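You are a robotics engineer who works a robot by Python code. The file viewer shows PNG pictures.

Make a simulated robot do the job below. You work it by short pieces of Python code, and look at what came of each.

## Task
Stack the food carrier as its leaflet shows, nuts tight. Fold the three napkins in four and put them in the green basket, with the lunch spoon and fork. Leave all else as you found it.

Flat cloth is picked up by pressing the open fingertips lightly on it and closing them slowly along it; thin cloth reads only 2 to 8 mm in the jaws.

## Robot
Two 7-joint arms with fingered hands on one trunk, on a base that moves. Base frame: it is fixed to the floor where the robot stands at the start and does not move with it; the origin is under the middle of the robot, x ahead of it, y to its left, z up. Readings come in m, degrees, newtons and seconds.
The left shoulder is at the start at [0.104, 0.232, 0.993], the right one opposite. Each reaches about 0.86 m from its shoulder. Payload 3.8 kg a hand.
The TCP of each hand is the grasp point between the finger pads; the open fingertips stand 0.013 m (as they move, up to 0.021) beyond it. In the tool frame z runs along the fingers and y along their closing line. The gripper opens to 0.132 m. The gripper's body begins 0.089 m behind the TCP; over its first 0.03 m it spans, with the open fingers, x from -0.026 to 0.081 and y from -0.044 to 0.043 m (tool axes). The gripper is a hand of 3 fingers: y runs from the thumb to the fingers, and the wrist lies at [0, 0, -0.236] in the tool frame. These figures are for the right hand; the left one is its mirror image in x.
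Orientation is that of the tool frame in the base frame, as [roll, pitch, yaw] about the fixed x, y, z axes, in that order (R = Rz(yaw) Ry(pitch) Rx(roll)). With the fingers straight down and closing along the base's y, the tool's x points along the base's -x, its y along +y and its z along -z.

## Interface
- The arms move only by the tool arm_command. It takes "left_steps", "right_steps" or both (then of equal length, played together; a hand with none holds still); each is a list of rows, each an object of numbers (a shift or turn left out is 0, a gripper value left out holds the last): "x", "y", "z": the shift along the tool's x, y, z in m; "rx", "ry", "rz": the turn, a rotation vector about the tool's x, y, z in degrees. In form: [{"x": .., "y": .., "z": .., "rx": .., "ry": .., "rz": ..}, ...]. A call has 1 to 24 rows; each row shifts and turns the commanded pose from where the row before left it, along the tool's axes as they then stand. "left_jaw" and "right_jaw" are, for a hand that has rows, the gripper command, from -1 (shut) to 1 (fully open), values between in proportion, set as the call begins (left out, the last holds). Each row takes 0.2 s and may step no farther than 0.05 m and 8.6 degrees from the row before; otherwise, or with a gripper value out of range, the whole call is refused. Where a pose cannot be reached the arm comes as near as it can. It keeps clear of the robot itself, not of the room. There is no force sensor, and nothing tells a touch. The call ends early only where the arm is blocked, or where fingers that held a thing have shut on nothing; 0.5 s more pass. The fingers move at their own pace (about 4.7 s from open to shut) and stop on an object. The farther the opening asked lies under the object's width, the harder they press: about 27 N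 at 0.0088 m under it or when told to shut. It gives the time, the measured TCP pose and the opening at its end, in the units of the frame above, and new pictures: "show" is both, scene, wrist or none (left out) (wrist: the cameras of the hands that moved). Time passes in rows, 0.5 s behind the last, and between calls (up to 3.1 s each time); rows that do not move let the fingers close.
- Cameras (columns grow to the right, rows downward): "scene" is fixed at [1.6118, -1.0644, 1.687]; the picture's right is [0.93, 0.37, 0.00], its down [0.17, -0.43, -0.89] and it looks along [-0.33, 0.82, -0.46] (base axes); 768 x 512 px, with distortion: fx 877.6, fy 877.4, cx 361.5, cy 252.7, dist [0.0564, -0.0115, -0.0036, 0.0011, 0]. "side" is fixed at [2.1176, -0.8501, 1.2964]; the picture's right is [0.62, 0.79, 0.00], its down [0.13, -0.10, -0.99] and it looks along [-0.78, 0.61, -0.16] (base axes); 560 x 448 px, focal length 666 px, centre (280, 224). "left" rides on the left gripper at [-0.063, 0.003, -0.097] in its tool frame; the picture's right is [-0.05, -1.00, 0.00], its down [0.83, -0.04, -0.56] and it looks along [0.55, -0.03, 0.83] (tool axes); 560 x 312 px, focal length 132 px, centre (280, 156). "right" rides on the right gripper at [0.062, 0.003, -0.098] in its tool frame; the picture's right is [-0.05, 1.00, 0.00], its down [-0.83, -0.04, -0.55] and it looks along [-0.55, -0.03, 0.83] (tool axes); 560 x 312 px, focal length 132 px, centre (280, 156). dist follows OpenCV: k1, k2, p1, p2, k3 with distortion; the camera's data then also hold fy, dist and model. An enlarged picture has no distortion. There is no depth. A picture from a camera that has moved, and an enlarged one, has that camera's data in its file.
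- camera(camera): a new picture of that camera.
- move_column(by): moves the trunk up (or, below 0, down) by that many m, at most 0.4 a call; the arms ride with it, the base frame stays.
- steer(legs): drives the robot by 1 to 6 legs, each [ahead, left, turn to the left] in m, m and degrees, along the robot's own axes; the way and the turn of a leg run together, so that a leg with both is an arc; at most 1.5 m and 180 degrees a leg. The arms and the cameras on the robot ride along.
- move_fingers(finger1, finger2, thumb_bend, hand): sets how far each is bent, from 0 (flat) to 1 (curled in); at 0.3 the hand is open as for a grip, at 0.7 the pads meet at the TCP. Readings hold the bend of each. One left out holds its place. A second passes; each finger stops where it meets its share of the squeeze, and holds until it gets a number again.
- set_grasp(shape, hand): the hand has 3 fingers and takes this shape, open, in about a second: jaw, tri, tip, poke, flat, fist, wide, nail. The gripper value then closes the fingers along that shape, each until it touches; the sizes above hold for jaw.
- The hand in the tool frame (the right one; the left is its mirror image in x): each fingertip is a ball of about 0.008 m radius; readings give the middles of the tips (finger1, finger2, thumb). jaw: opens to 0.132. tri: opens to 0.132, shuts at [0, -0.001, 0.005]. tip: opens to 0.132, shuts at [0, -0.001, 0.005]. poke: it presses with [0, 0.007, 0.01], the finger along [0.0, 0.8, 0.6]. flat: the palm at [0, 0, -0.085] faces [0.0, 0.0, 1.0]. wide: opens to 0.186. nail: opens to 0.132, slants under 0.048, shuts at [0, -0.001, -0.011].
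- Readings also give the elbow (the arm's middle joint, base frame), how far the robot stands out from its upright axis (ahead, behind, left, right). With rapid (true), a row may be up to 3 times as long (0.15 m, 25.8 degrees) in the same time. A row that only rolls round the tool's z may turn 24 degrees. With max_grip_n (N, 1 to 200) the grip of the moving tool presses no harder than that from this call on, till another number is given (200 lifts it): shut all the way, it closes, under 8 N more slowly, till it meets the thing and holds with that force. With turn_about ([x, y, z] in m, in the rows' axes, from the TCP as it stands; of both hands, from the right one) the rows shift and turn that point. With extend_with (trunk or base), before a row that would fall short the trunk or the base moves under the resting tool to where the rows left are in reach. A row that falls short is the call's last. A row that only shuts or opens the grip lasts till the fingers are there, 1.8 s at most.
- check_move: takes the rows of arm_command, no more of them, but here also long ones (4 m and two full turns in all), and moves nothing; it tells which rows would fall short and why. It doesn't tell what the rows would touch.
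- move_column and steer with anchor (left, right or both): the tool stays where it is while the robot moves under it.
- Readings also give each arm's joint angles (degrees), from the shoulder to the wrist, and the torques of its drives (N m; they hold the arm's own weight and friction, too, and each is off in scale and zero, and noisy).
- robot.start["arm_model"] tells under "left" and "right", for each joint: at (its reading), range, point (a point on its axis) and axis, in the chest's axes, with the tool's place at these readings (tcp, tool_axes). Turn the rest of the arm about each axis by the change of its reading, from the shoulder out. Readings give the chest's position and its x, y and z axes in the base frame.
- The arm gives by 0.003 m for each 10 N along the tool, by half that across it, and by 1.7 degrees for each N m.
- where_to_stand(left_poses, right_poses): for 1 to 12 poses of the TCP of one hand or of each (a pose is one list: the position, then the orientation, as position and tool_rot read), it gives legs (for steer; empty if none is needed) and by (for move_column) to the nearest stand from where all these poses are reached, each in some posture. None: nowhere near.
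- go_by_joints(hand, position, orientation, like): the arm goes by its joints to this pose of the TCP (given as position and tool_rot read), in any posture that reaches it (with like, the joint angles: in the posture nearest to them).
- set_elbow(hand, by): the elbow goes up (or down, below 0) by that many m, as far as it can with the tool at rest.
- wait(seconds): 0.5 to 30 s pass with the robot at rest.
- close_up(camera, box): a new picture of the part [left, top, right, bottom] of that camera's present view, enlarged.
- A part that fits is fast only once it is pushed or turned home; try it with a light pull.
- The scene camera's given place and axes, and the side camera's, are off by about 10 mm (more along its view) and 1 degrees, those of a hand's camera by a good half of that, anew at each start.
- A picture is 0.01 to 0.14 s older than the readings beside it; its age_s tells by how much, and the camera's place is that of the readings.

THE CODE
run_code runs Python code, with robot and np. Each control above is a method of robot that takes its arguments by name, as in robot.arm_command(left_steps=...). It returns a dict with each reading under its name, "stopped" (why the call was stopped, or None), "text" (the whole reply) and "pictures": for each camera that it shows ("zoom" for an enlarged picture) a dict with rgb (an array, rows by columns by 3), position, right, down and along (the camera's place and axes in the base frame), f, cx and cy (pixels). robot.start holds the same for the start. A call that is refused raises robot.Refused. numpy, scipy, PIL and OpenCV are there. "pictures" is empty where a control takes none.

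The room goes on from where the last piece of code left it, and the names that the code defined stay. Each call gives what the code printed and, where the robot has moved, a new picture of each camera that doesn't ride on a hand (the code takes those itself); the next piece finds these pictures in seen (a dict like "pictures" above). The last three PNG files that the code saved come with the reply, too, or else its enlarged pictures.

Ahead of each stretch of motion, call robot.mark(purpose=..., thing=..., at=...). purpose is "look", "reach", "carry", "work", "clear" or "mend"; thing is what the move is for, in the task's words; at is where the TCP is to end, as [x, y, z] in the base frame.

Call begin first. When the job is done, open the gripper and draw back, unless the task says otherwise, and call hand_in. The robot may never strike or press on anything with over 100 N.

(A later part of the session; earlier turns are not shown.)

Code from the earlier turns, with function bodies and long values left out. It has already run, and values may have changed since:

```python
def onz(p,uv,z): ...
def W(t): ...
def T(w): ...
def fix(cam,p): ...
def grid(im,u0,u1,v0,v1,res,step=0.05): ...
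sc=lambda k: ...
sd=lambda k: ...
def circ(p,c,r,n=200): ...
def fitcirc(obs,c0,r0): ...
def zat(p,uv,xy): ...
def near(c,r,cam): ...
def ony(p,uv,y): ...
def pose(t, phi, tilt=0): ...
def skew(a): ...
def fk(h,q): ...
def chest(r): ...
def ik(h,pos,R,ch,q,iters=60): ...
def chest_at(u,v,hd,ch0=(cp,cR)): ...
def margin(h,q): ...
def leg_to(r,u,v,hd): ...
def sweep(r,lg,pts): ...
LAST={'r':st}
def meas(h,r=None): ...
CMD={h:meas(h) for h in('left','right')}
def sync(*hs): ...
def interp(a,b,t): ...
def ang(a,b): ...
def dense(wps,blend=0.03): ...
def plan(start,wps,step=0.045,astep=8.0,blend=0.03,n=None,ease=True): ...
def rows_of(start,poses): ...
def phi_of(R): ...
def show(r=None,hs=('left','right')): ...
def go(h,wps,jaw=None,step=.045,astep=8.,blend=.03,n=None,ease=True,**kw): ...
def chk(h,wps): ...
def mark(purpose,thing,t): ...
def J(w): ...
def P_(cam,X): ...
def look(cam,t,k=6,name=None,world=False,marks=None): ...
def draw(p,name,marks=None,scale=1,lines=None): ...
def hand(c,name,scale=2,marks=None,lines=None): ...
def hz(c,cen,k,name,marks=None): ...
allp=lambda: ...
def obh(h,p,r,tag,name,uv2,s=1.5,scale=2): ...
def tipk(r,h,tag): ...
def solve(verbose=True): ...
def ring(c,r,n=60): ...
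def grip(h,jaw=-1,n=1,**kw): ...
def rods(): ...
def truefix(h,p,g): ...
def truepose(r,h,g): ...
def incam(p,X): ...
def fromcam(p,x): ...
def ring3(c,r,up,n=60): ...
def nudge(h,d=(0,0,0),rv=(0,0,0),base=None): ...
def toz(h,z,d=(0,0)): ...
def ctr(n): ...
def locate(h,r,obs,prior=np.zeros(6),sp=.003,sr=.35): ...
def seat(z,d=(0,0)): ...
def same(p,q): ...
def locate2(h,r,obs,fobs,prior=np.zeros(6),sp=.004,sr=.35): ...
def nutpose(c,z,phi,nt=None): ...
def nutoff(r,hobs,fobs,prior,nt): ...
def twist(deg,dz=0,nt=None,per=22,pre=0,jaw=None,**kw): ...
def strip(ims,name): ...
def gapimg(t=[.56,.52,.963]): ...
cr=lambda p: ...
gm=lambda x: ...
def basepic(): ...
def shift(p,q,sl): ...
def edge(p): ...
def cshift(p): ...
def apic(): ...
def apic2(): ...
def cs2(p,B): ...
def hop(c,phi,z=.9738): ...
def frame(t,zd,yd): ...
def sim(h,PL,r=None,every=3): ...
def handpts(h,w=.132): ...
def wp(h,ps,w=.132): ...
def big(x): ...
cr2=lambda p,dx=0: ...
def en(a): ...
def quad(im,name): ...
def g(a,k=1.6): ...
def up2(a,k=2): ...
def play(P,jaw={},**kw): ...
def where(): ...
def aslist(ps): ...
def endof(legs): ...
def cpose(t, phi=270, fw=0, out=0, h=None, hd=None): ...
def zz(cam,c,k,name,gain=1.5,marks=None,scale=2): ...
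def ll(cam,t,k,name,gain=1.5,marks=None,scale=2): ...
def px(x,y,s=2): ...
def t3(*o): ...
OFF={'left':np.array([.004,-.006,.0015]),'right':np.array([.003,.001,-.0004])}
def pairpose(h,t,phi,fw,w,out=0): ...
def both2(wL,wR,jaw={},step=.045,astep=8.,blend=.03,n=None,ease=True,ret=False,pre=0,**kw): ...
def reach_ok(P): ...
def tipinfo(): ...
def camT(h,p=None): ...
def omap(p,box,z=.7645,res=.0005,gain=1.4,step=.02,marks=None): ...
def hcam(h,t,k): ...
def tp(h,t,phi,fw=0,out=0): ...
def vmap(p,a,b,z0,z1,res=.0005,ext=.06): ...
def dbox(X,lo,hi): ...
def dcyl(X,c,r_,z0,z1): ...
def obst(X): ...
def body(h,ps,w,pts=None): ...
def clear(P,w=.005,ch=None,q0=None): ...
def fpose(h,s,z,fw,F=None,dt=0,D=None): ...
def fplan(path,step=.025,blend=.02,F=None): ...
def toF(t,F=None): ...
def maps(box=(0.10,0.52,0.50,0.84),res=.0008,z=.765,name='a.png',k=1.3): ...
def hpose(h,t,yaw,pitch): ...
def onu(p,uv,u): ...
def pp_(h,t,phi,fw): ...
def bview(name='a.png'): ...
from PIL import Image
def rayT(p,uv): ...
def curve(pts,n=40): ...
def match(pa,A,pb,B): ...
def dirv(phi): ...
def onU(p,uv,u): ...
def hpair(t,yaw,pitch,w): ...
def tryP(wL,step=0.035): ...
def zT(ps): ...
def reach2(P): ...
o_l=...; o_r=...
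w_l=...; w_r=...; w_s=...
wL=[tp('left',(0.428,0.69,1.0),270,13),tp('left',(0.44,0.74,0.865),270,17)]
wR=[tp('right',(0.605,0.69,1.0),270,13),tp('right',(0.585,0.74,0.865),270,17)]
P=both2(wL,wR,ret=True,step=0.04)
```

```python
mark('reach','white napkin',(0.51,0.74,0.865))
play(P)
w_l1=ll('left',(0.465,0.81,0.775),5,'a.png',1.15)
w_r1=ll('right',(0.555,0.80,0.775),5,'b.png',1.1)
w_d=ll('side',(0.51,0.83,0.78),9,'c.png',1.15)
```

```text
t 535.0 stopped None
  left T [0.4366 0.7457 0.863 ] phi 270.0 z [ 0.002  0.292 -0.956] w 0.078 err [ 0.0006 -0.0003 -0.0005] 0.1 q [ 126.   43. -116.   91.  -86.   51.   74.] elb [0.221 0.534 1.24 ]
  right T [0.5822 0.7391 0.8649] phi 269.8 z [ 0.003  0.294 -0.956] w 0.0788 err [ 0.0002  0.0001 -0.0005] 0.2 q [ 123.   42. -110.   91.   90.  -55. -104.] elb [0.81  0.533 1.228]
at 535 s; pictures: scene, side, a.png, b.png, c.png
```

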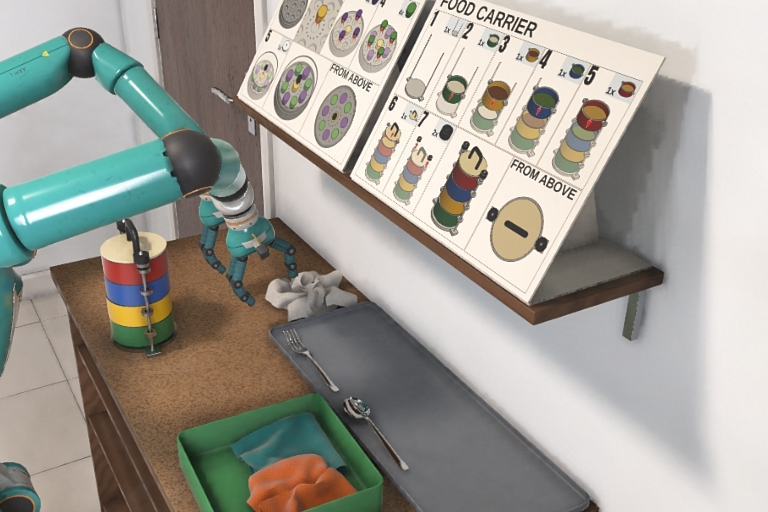

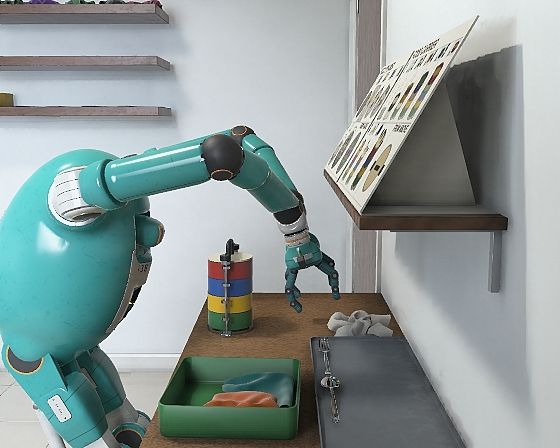

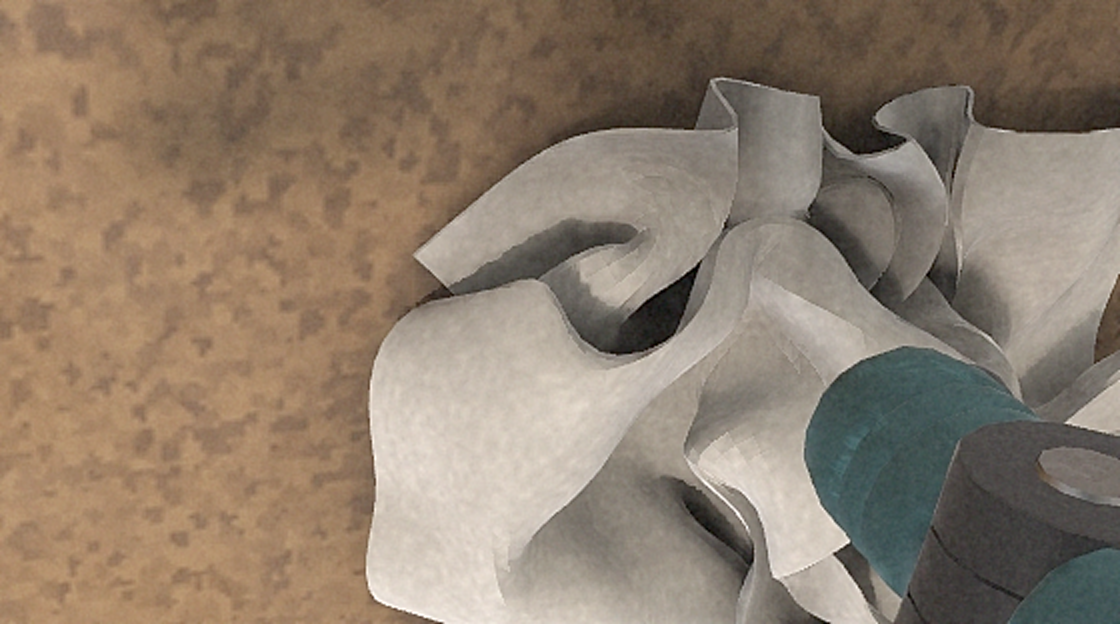

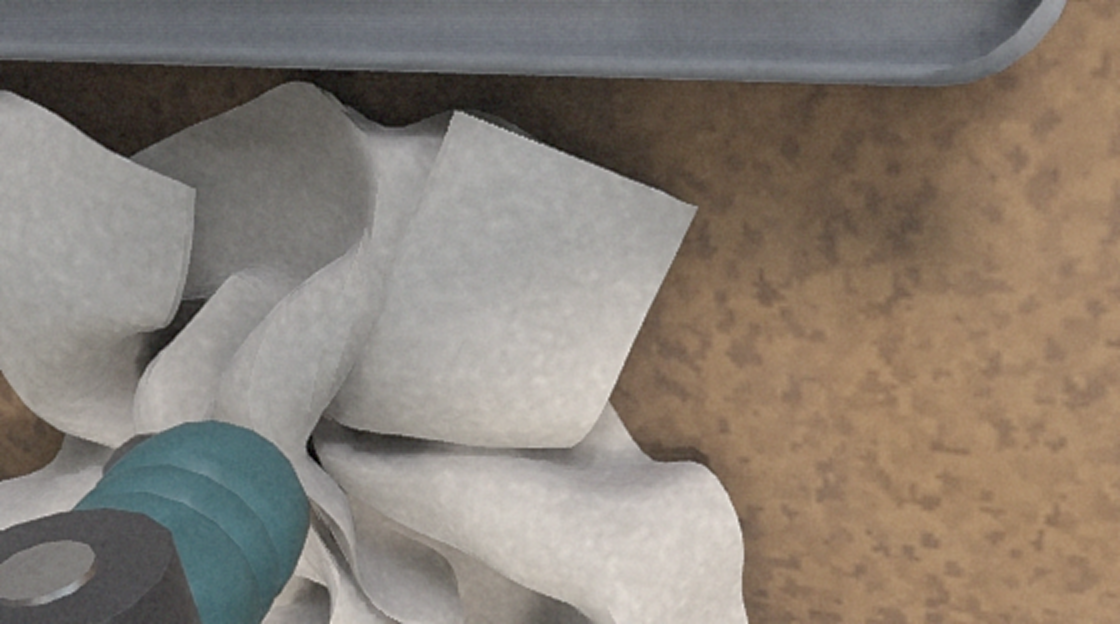

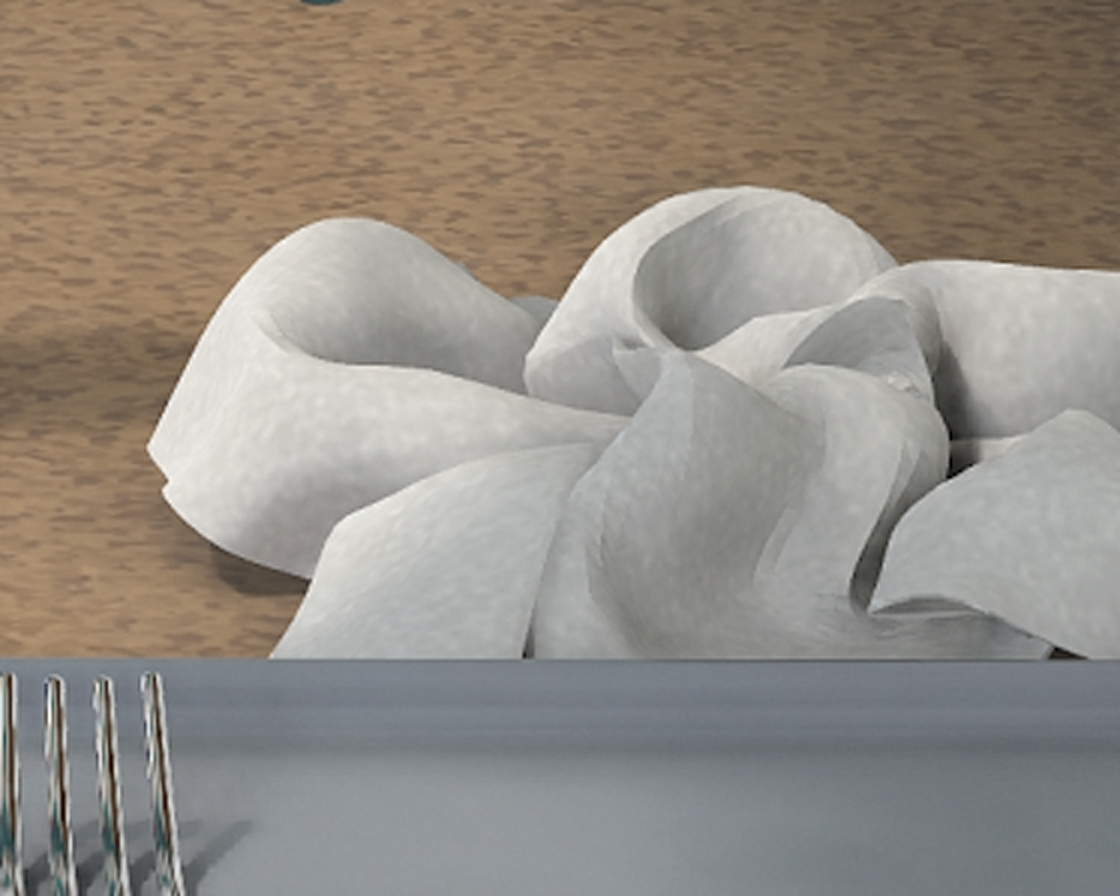

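```python
print('FR');t3((w_s,px(461,938)),(w_r1,px(697,207)),(w_l,px(308,476)))
print('FR right fold');t3((w_s,px(740,883)),(w_r1,px(455,111)))
print('FR front fold');t3((w_s,px(461,708)),(w_r1,px(580,443)),(w_d,px(335,522)))
print('FL');t3((w_l1,px(414,256)),(w_l,px(355,162)),(w_r,px(824,418)))
print('FL left edge');match(w_l1,[(470,207),(540,155),(600,130),(700,130),(736,128)],w_l,[(355,162),(400,122),(435,97),(470,90),(518,90),(523,100)])
print('lobe');match(w_l1,[(400,320),(440,299),(535,280),(372,400),(367,580)],w_l,[(415,165),(380,177),(340,198),(328,220),(325,290),(318,345),(322,362)])
for a in [(452,293),(640,232),(545,275),(620,315)]: print(a,T(onz(w_l1,px(*a),0.766)).round(3))
maps((0.41,0.62,0.74,0.88),res=0.0004,z=0.768)
```

```text
FR
[0.5724 0.7807 0.7657] [0.0013, 0.003, 0.003]
FR right fold
[0.5863 0.8173 0.7695] [0.0009, 0.0009]
FR front fold
[0.5323 0.7981 0.7764] [0.0018, 0.0014, 0.002]
FL
[0.4606 0.7828 0.7635] [0.0055, 0.0039, 0.0067]
FL left edge
(470, 207) [([0.4568, 0.804, 0.7472], -0.0002, [395, 126])]
(540, 155) [([0.4476, 0.8155, 0.7488], -0.0002, [435, 97])]
(600, 130) [([0.4477, 0.8332, 0.7362], -0.0002, [469, 90])]
(700, 130) [([0.4514, 0.8599, 0.7276], -0.0021, [522, 99])]
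(736, 128) [([0.4364, 0.8371, 0.7731], -0.0074, [518, 90])]
lobe
(400, 320) [([0.4772, 0.7923, 0.7479], 0.0001, [354, 190]), ([0.5832, 0.8756, 0.5286], -0.0001, [325, 290])]
(440, 299) [([0.473, 0.7991, 0.7493], 0.0002, [377, 178])]
(535, 280) [([0.4659, 0.8122, 0.7599], -0.0046, [415, 165])]
(372, 400) [([0.4653, 0.7701, 0.7975], 0.0002, [349, 193]), ([0.5151, 0.802, 0.7087], -0.0, [325, 267])]
(367, 580) [([0.4462, 0.7467, 0.8646], 0.0001, [366, 184]), ([0.5369, 0.7904, 0.7457], -0.0, [321, 358])]
(452, 293) [0.464 0.794 0.766]
(640, 232) [0.456 0.828 0.766]
(545, 275) [0.462 0.811 0.766]
(620, 315) [0.471 0.827 0.766]
at 535 s; pictures: a.png
```

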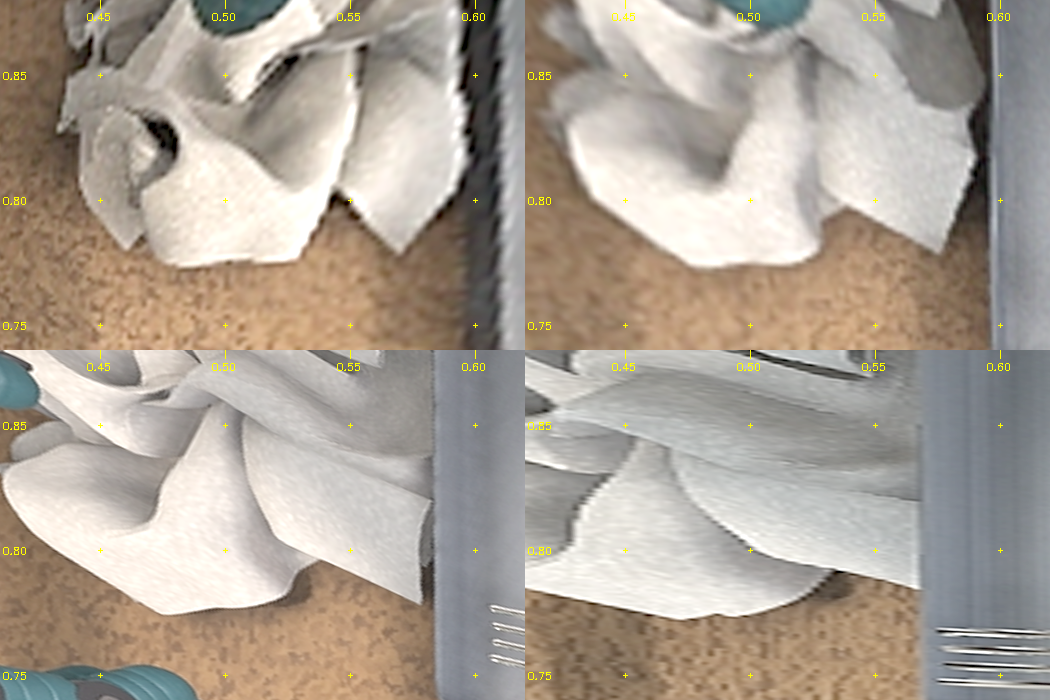

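```python
wr=0.030; phR=292
fR=np.array([0.5625,0.802,0.7742])
phL=252; tipL=np.array([0.4585,0.799,0.7728]); fL=tipL-0.012*dirv(phL+90)+[0,0,0.0008]
print(fL)
wR=[pairpose('right',fR+[0.002,-0.008,0.035],phR-4,10,wr),pairpose('right',fR+[0,0,0.009],phR,6,wr)]
wL=[pairpose('left',fL+[-0.012,-0.012,0.03],phL+4,24,0.085),pairpose('left',fL+[-0.004,-0.003,0.008],phL,28,0.085,-4)]
P=both2(wL,wR,ret=True,step=0.025); print(len(P['left']),reach2(P)); clear(P,0.06)
for h,w in (('left',0.085),('right',wr)):
    p,R=P[h][-1]
    print(h,[(T(p+R@np.array(x))+OFF[h]).round(4).tolist() for x in ([.012,w/2+.008,.005],[-.012,w/2+.008,.005],[0,-w/2-.009,.004])])
print(reach2({'right':plan(CMD['right'],wR+[pairpose('right',fR,phR,5,wr)])}))
```

```text
[0.4471 0.8027 0.7736]
6 True
left {'shelf': (0.06, 3, 25)} ik 0.0 q [115, 34, -116, 70, -95, 38, 50] [125, 42, -114, 89, -87, 50, 71]
right {'shelf': (0.049, 3, 25)} ik 0.0002 q [107, 17, -110, 32, 93, -67, -167] [122, 41, -100, 87, 109, -55, -110]
hands 0.041
left [[0.4546, 0.7964, 0.7809], [0.4316, 0.803, 0.7823], [0.4708, 0.8849, 0.8304]]
right [[0.5736, 0.8065, 0.7832], [0.5514, 0.7975, 0.7832], [0.545, 0.8452, 0.7891]]
True
at 535 s; pictures: scene, side
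```

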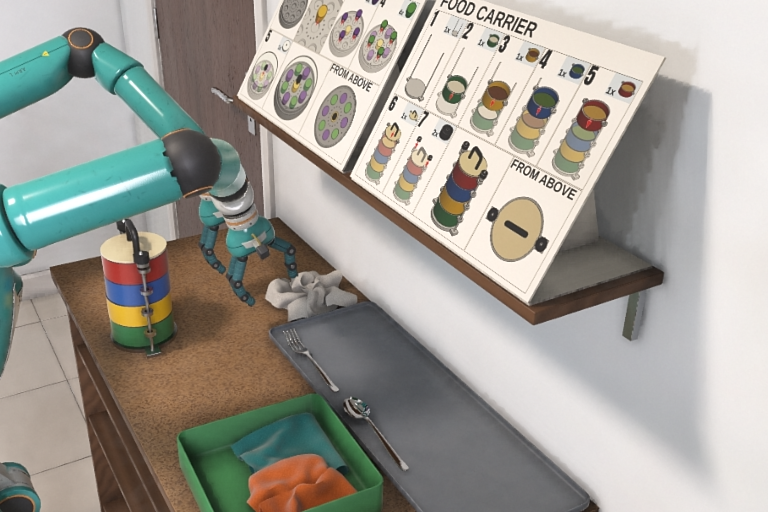

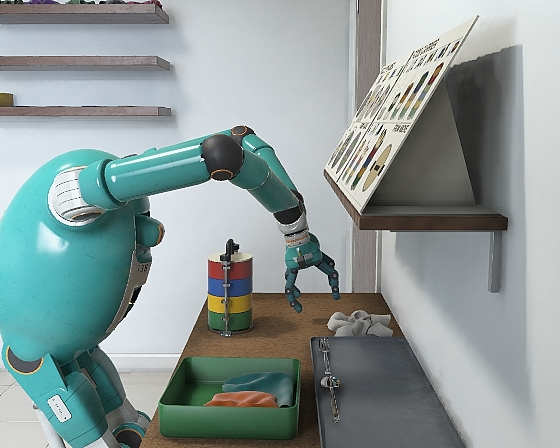

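```python
phR=289
wR=[pairpose('right',fR+[0.002,-0.008,0.035],phR-4,11,wr),pairpose('right',fR+[0,0,0.009],phR,8,wr)]
P=both2(wL,wR,ret=True,n=9)
if reach2(P):
    mark('reach','white napkin',(0.555,0.823,0.785))
    play(P,{'left':J(0.085),'right':J(wr)}); tipinfo()
    w_l2=ll('left',(0.46,0.81,0.77),3.4,'a.png',1.3)
    w_r2=ll('right',(0.555,0.82,0.775),3.2,'b.png',1.2)
    w_d=ll('side',(0.51,0.82,0.78),9,'c.png',1.15)
```

```text
t 537.2 stopped None
  left T [0.4542 0.8459 0.8082] phi 251.8 z [ 0.08   0.469 -0.88 ] w 0.0826 err [ 0.0018  0.0001 -0.    ] 0.2 q [ 114.   34. -115.   70.  -95.   39.   54.] elb [0.253 0.552 1.168]
  right T [0.5527 0.8222 0.7918] phi 289.1 z [-0.046  0.132 -0.99 ] w 0.0311 err [0.0004 0.0004 0.    ] 0.1 q [ 106.   21.  -99.   39.  105.  -64. -160.] elb [0.716 0.547 1.109]
left [[0.4335, 0.8032, 0.7823], [0.4561, 0.797, 0.7809], [0.4725, 0.8849, 0.8303]] [19.66, 4.8, 5.56, -2.52, -0.13, -0.05, 0.13] [0.44, 0.44, 0.45]
right [[0.5746, 0.8061, 0.7833], [0.5511, 0.7984, 0.7825], [0.5474, 0.8463, 0.791]] [24.3, 5.37, 3.75, -2.18, -0.07, 0.24, -0.08] [0.61, 0.61, 0.61]
at 537 s; pictures: scene, side, a.png, b.png, c.png
```

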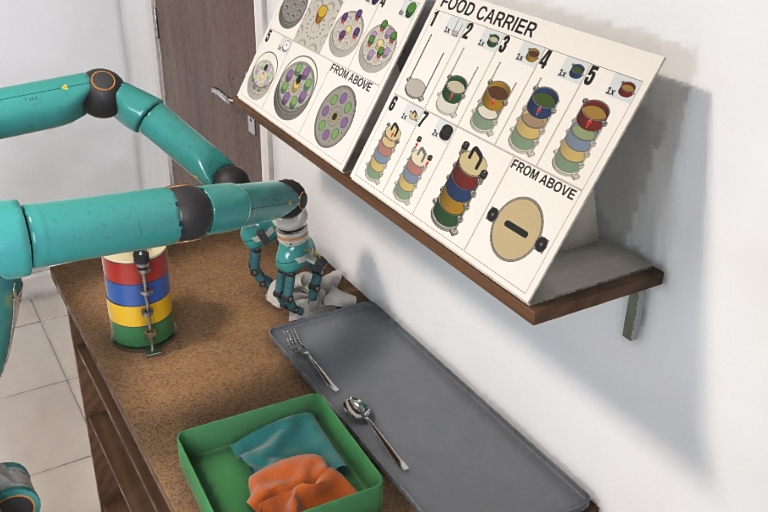

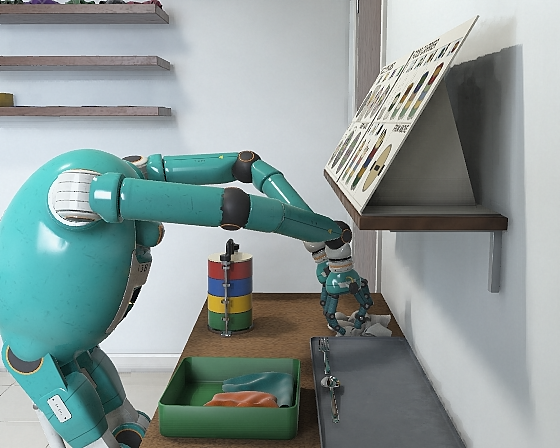

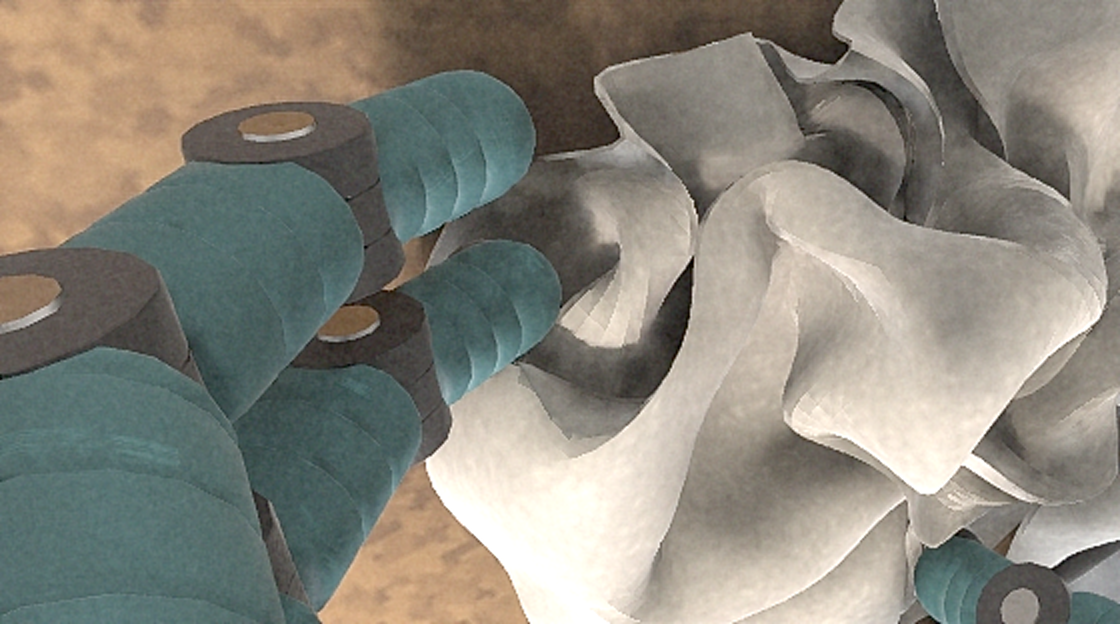

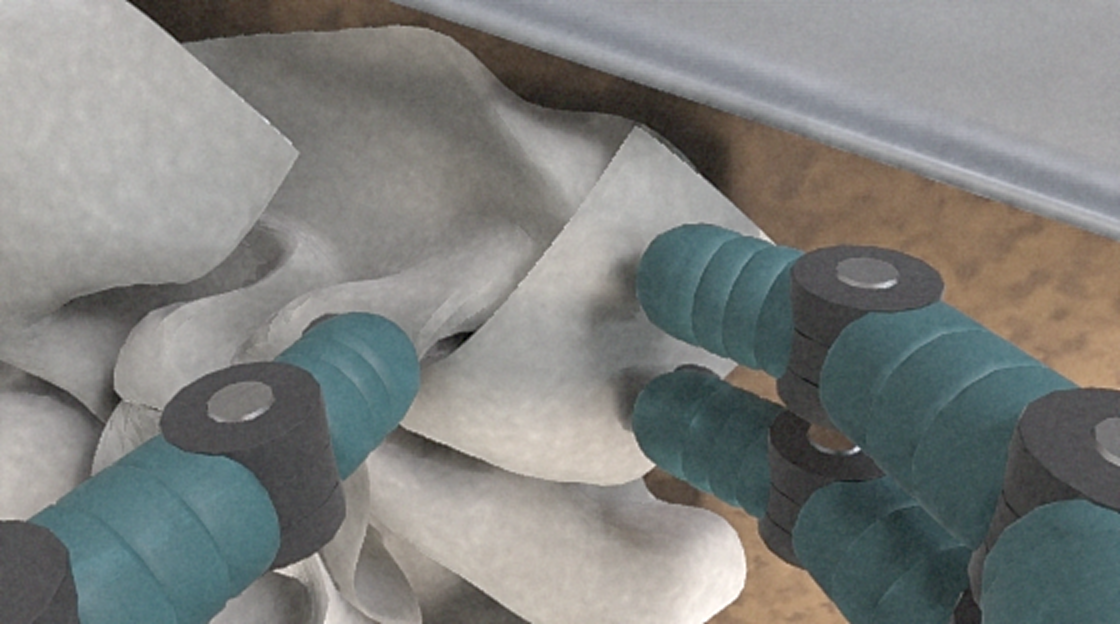

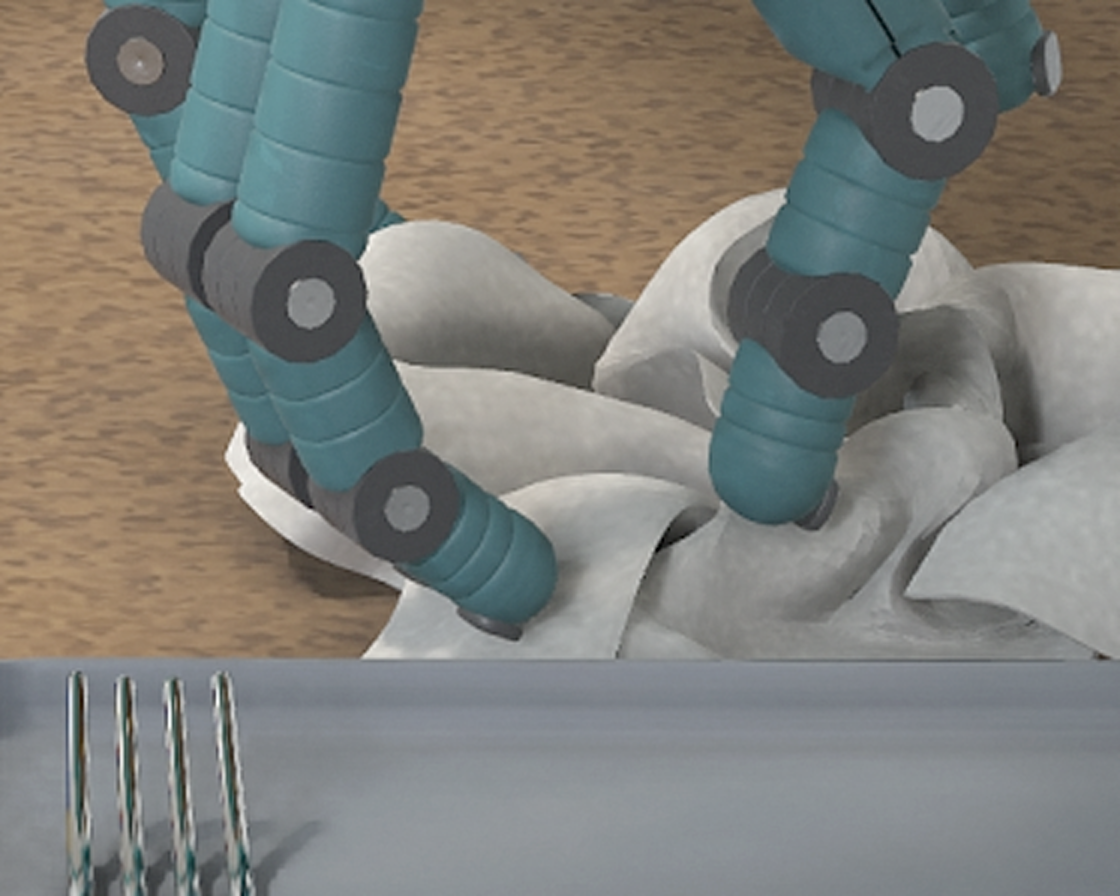

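```python
print('rear'); match(w_r2,[(640,125),(590,195),(530,270),(470,340),(420,375),(402,425),(500,468),(600,485),(650,470)],w_d,[(618,657),(640,585),(665,535),(690,508),(715,500),(690,485),(620,473),(560,478),(505,497)])
print(t3((w_r2,px(640,125)),(w_r1,px(455,111)),(w_s,px(740,883))))
Image.fromarray(np.concatenate([np.array(omap(w_r2,(0.51,0.61,0.77,0.87),z=0.778,res=0.0002,step=0.01,gain=1.2)),np.array(omap(w_r1,(0.51,0.61,0.77,0.87),z=0.778,res=0.0002,step=0.01,gain=1.2))],1)).save('a.png')
Image.fromarray(np.concatenate([np.array(omap(w_l2,(0.41,0.51,0.76,0.86),z=0.766,res=0.0002,step=0.01,gain=1.4)),np.array(omap(w_l1,(0.41,0.51,0.76,0.86),z=0.766,res=0.0002,step=0.01,gain=1.3))],1)).save('b.png')
```

```text
rear
(640, 125) [([0.5944, 0.8212, 0.803], 0.0, [623, 473])]
(590, 195) [([0.5844, 0.8234, 0.7996], 0.0002, [634, 475])]
(530, 270) [([0.5599, 0.8265, 0.7741], -0.0, [636, 597]), ([0.571, 0.8269, 0.7949], 0.0001, [649, 478])]
(470, 340) [([0.5485, 0.8319, 0.78], -0.0001, [668, 531]), ([0.5547, 0.8317, 0.7892], 0.0001, [672, 482])]
(420, 375) [([0.5405, 0.8378, 0.7816], -0.0001, [704, 503]), ([0.5419, 0.8376, 0.7834], 0.0, [705, 494])]
(402, 425) [([0.5256, 0.839, 0.7768], -0.0001, [702, 504]), ([0.5275, 0.8388, 0.779], 0.0, [703, 492])]
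(500, 468) [([0.5268, 0.8211, 0.7812], 0.0001, [579, 476])]
(600, 485) [([0.5304, 0.8048, 0.782], 0.0062, [506, 496])]
(650, 470) [([0.5411, 0.8002, 0.7878], 0.0105, [506, 496])]
[0.5849 0.8181 0.7685] [0.0009, 0.0014, 0.0009]
[0.5849 0.8181 0.7685]
at 537 s; pictures: a.png, b.png
```

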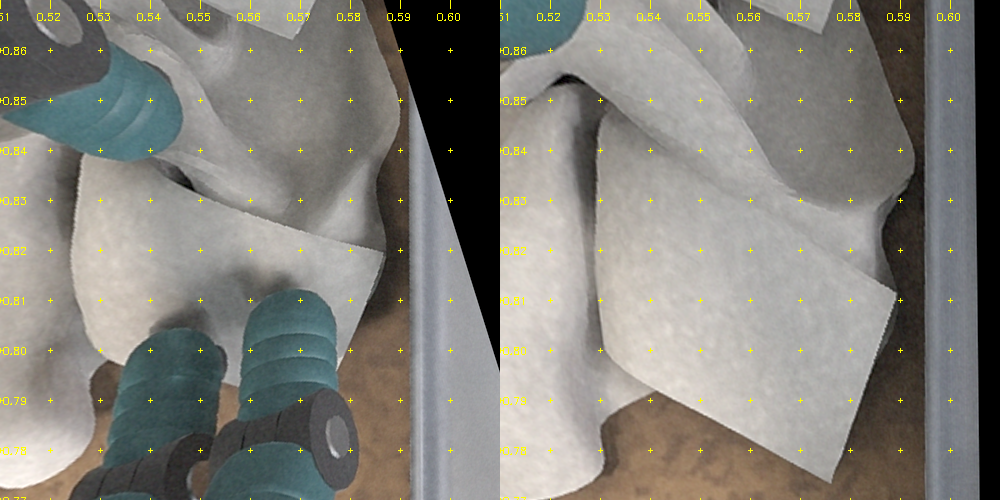

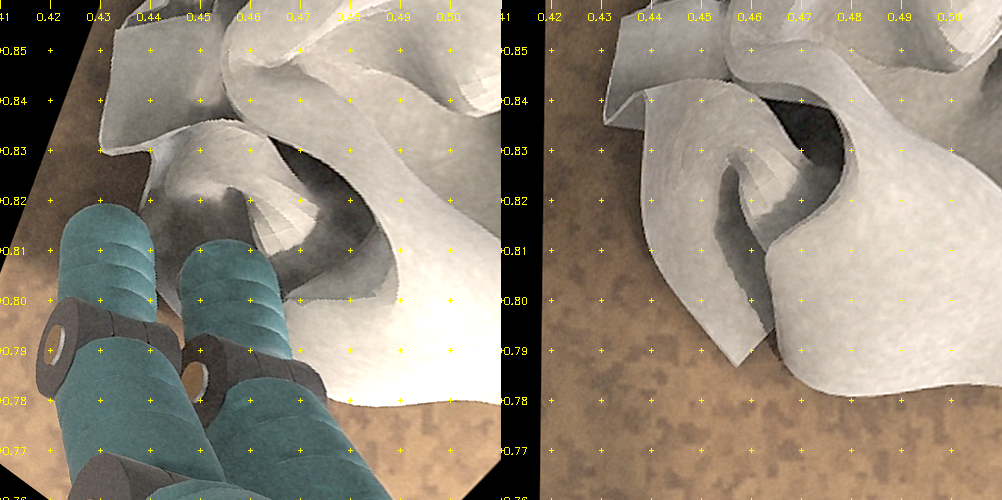

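```python
mark('work','white napkin',(0.565,0.76,0.785))
phL=252; tipL=np.array([0.4565,0.8045,0.7728]); fL=tipL-0.012*dirv(phL+90)+[0,0,0.0008]
fR=np.array([0.560,0.808,0.7738])
wR=[pairpose('right',fR+[0,0,0.008],280,20,wr),pairpose('right',fR,278,22,wr)]
wL=[pairpose('left',fL+[0,0,0.005],phL,28,0.085,-4),pairpose('left',fL,phL,28,0.085,-4)]
P=both2(wL,wR,ret=True,n=4,blend=0.002)
if reach2(P):
    play(P); tipinfo()
    P=both2([pairpose('left',fL+[-0.022,-0.066,0],phL,24,0.085,-4)],[pairpose('right',fR+[0.005,-0.068,0],276,20,wr)],ret=True,step=0.012)
    print(len(P['left'])); clear(P,0.06)
    if LAST['ok'] and reach2(P):
        play(P); tipinfo()
        maps((0.37,0.63,0.69,0.88),res=0.0005,z=0.767)
        w_l2=ll('left',(0.44,0.765,0.77),2.6,'b.png',1.2)
        w_r2=ll('right',(0.555,0.77,0.77),2.6,'c.png',1.15)
```

```text
t 538.4 stopped None
  left T [0.4549 0.854  0.8016] phi 251.8 z [ 0.079  0.466 -0.881] w 0.0824 err [ 0.0004 -0.0003  0.0014] 0.2 q [ 113.   33. -114.   66.  -94.   39.   51.] elb [0.258 0.555 1.157]
  right T [0.5548 0.8265 0.7876] phi 277.9 z [-0.057  0.37  -0.927] w 0.0311 err [0.0005 0.0002 0.0001] 0.3 q [ 111.   29. -109.   64.   90.  -46. -124.] elb [0.758 0.551 1.142]
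left [[0.4341, 0.8112, 0.7759], [0.4567, 0.805, 0.7745], [0.4731, 0.893, 0.8235]] [18.85, 4.52, 5.28, -2.15, 0.01, -0.05, 0.09] [0.44, 0.45, 0.45]
right [[0.5726, 0.8096, 0.7739], [0.548, 0.8068, 0.7733], [0.5542, 0.8511, 0.7927]] [23.09, 4.42, 4.87, -3.26, -0.07, 0.15, -0.11] [0.61, 0.61, 0.61]
7
left {} ik 0.0002 q [114, 33, -118, 68, -100, 39, 53] [117, 40, -115, 84, -95, 40, 63]
right {} ik 0.0002 q [112, 30, -113, 65, 83, -47, -123] [116, 35, -110, 83, 89, -46, -106]
hands 0.045
t 540.5 stopped None
  left T [0.4343 0.7902 0.7986] phi 252.0 z [ 0.057  0.41  -0.91 ] w 0.0842 err [0.0013 0.0001 0.0014] 0.2 q [ 118.   39. -119.   84. -100.   40.   64.] elb [0.229 0.548 1.191]
  right T [0.561  0.7589 0.7874] phi 275.8 z [-0.035  0.342 -0.939] w 0.0313 err [0.0011 0.0001 0.0006] 0.2 q [ 116.   35. -114.   83.   83.  -46. -106.] elb [0.78  0.548 1.176]
left [[0.4132, 0.7456, 0.7758], [0.4358, 0.7394, 0.7743], [0.4528, 0.8304, 0.8174]] [16.55, 4.11, 4.59, -1.47, 0.25, 0.43, 0.02] [0.44, 0.44, 0.44]
right [[0.5782, 0.741, 0.7744], [0.5536, 0.7391, 0.7736], [0.5613, 0.7838, 0.7917]] [22.25, 4.61, 5.17, -2.11, -0.21, 0.18, -0.05] [0.61, 0.61, 0.61]
at 540 s; pictures: scene, side, a.png, b.png, c.png
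```

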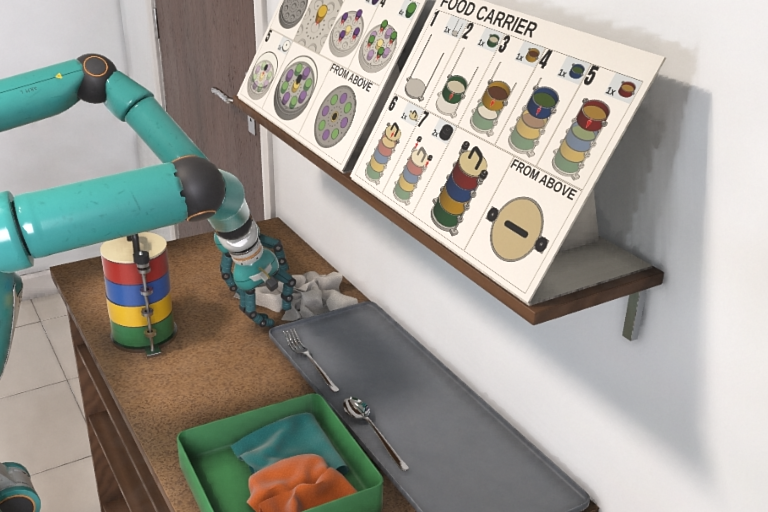

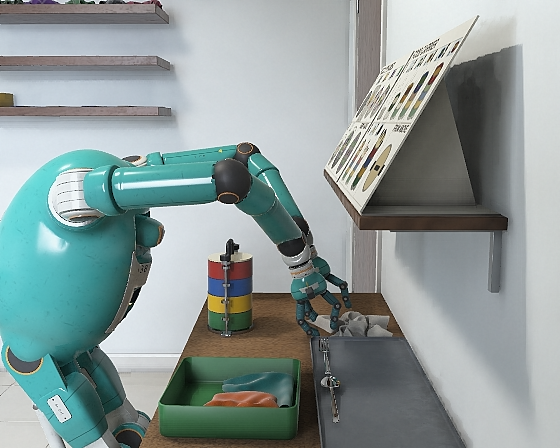

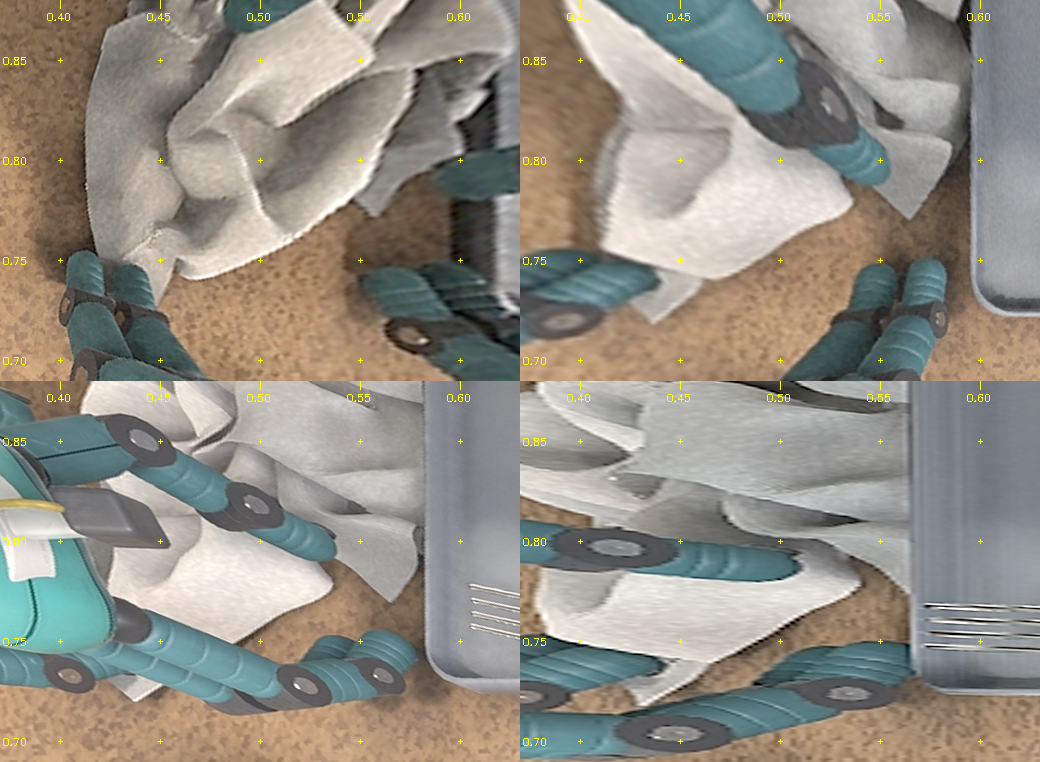

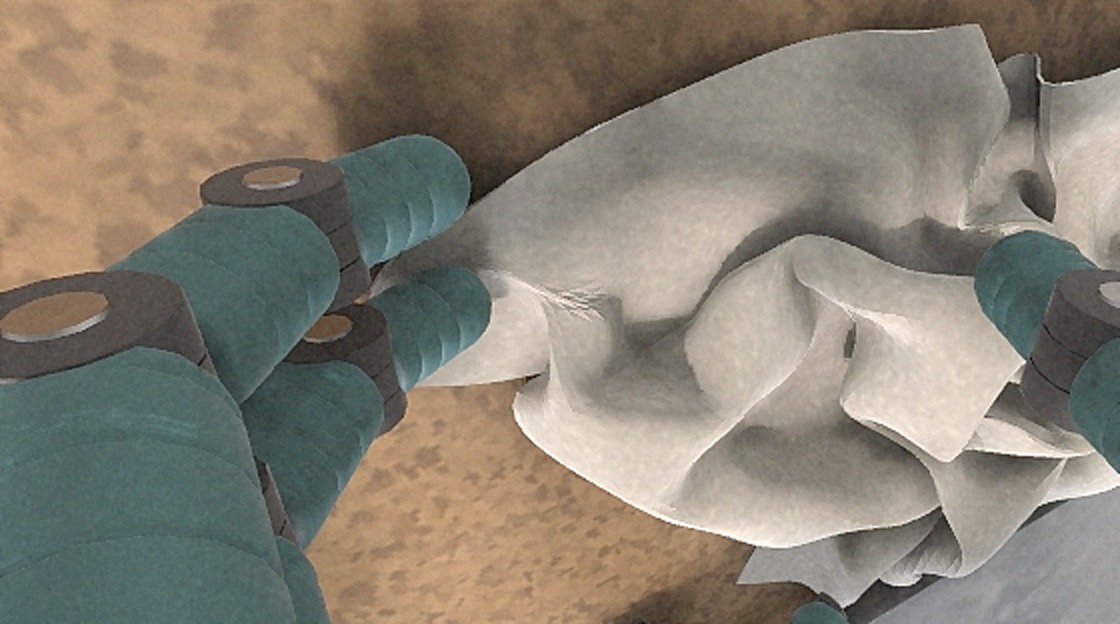

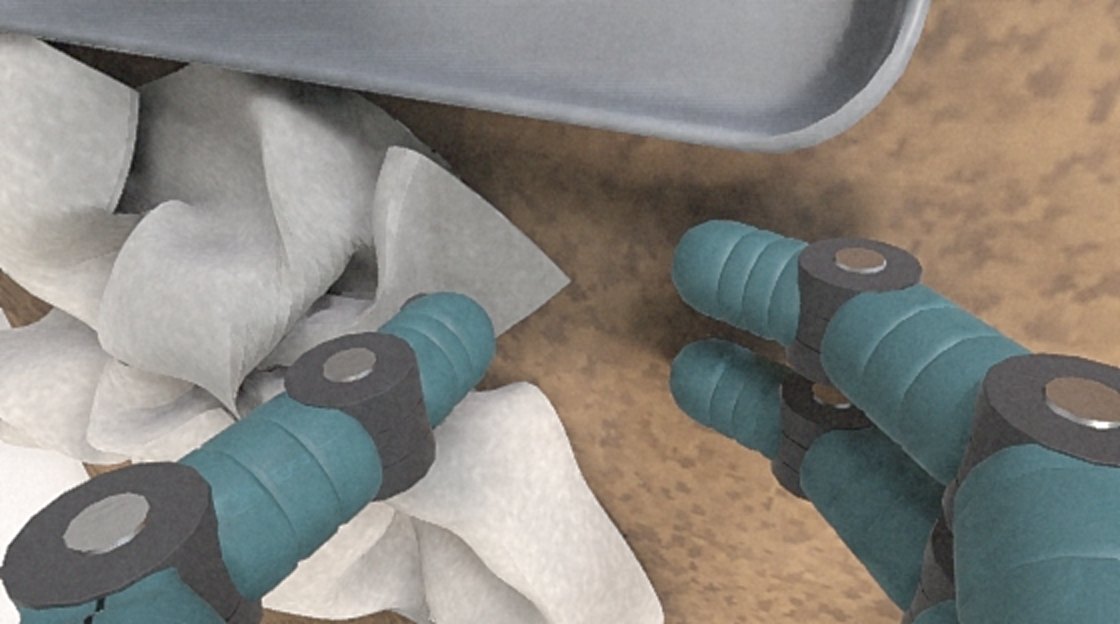

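```python
mark('mend','white napkin',(0.56,0.82,0.785))
fR=np.array([0.561,0.799,0.7708])
wR=[pairpose('right',(0.565,0.745,0.792),277,21,wr),pairpose('right',fR+[0,-0.004,0.022],279,22,wr),pairpose('right',fR,280,22,wr)]
P={'right':plan(CMD['right'],wR,step=0.02,blend=0.012)}
if reach2(P):
    play(P); tipinfo()
    w_r2=ll('right',(0.555,0.80,0.77),2.6,'c.png',1.15)
```

```text
t 542.1 stopped None
  right T [0.5556 0.8173 0.7864] phi 280.0 z [-0.065  0.369 -0.927] w 0.0313 err [0.0009 0.0002 0.0019] 0.0 q [ 112.   30. -110.   67.   89.  -45. -124.] elb [0.763 0.551 1.147]
left [[0.413, 0.7455, 0.7759], [0.4356, 0.7386, 0.7734], [0.4527, 0.8303, 0.8175]] [16.33, 3.25, 4.69, -1.23, 0.15, 0.23, 0.06] [0.44, 0.44, 0.44]
right [[0.574, 0.801, 0.7727], [0.5496, 0.7973, 0.772], [0.5541, 0.8418, 0.7915]] [21.92, 4.08, 4.21, -2.63, -0.2, 0.32, -0.04] [0.61, 0.61, 0.61]
at 542 s; pictures: scene, side, c.png
```

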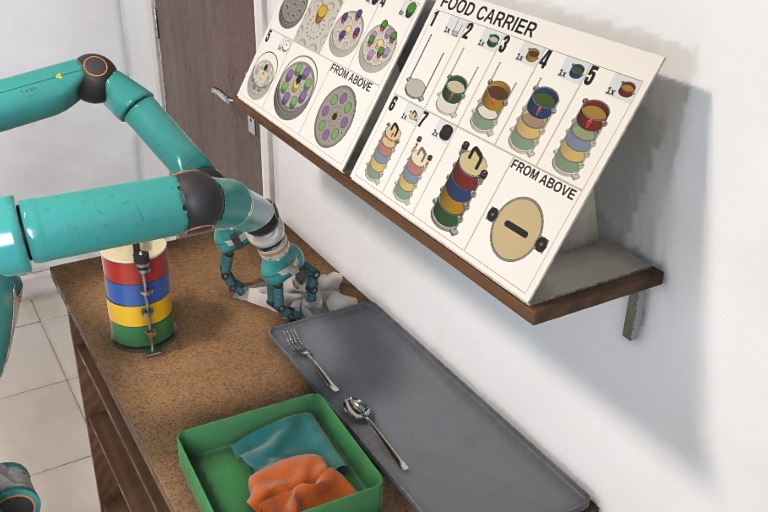

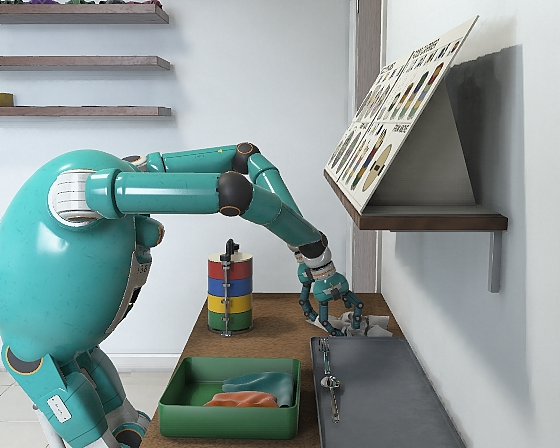

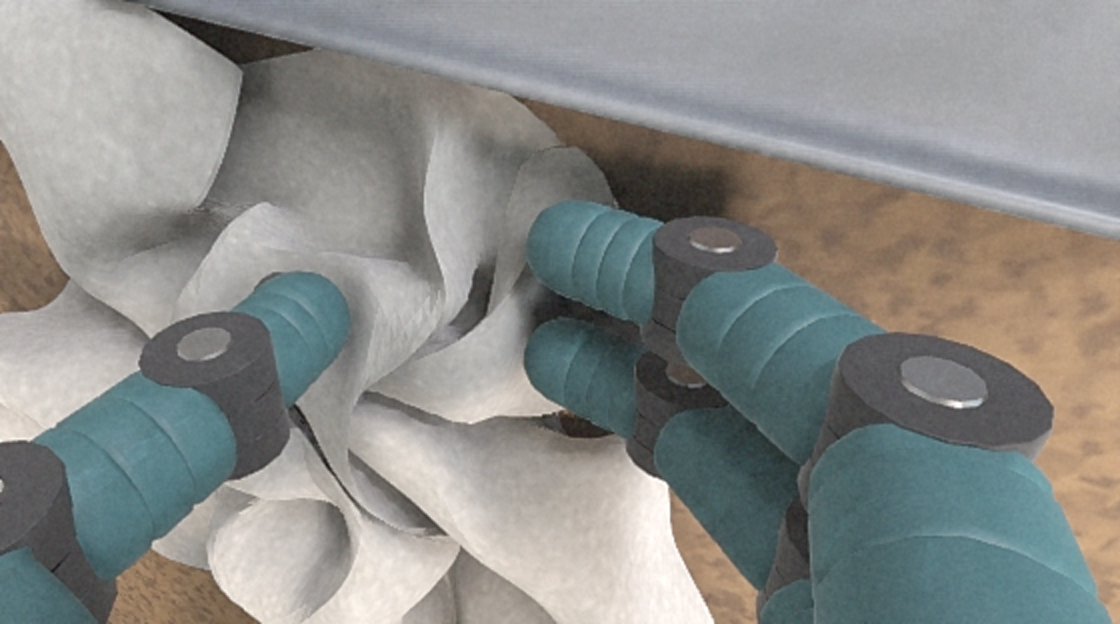

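```python
mark('work','white napkin',(0.565,0.75,0.785))
P={'right':plan(CMD['right'],[pairpose('right',fR+[0.006,-0.07,0],278,18,wr)],step=0.012)}
if reach2(P):
    play(P); tipinfo()
    maps((0.37,0.63,0.68,0.87),res=0.0005,z=0.767)
    w_l2=ll('left',(0.50,0.765,0.77),2.2,'b.png',1.2)
    w_r2=ll('right',(0.555,0.76,0.77),2.6,'c.png',1.15)
```

```text
t 543.9 stopped None
  right T [0.5614 0.7488 0.7846] phi 278.2 z [-0.042  0.306 -0.951] w 0.03 err [0.0002 0.0006 0.0015] 0.2 q [ 116.   35. -114.   84.   85.  -46. -109.] elb [0.783 0.547 1.176]
left [[0.4126, 0.7448, 0.776], [0.435, 0.7383, 0.7741], [0.4523, 0.8298, 0.8171]] [16.72, 3.44, 4.51, -0.89, 0.29, 0.31, 0.07] [0.44, 0.44, 0.44]
right [[0.5794, 0.7311, 0.7724], [0.5555, 0.7285, 0.7725], [0.5607, 0.7737, 0.7881]] [18.79, 3.94, 4.54, -0.51, 0.32, -0.06, -0.1] [0.61, 0.61, 0.61]
at 544 s; pictures: scene, side, a.png, b.png, c.png
```

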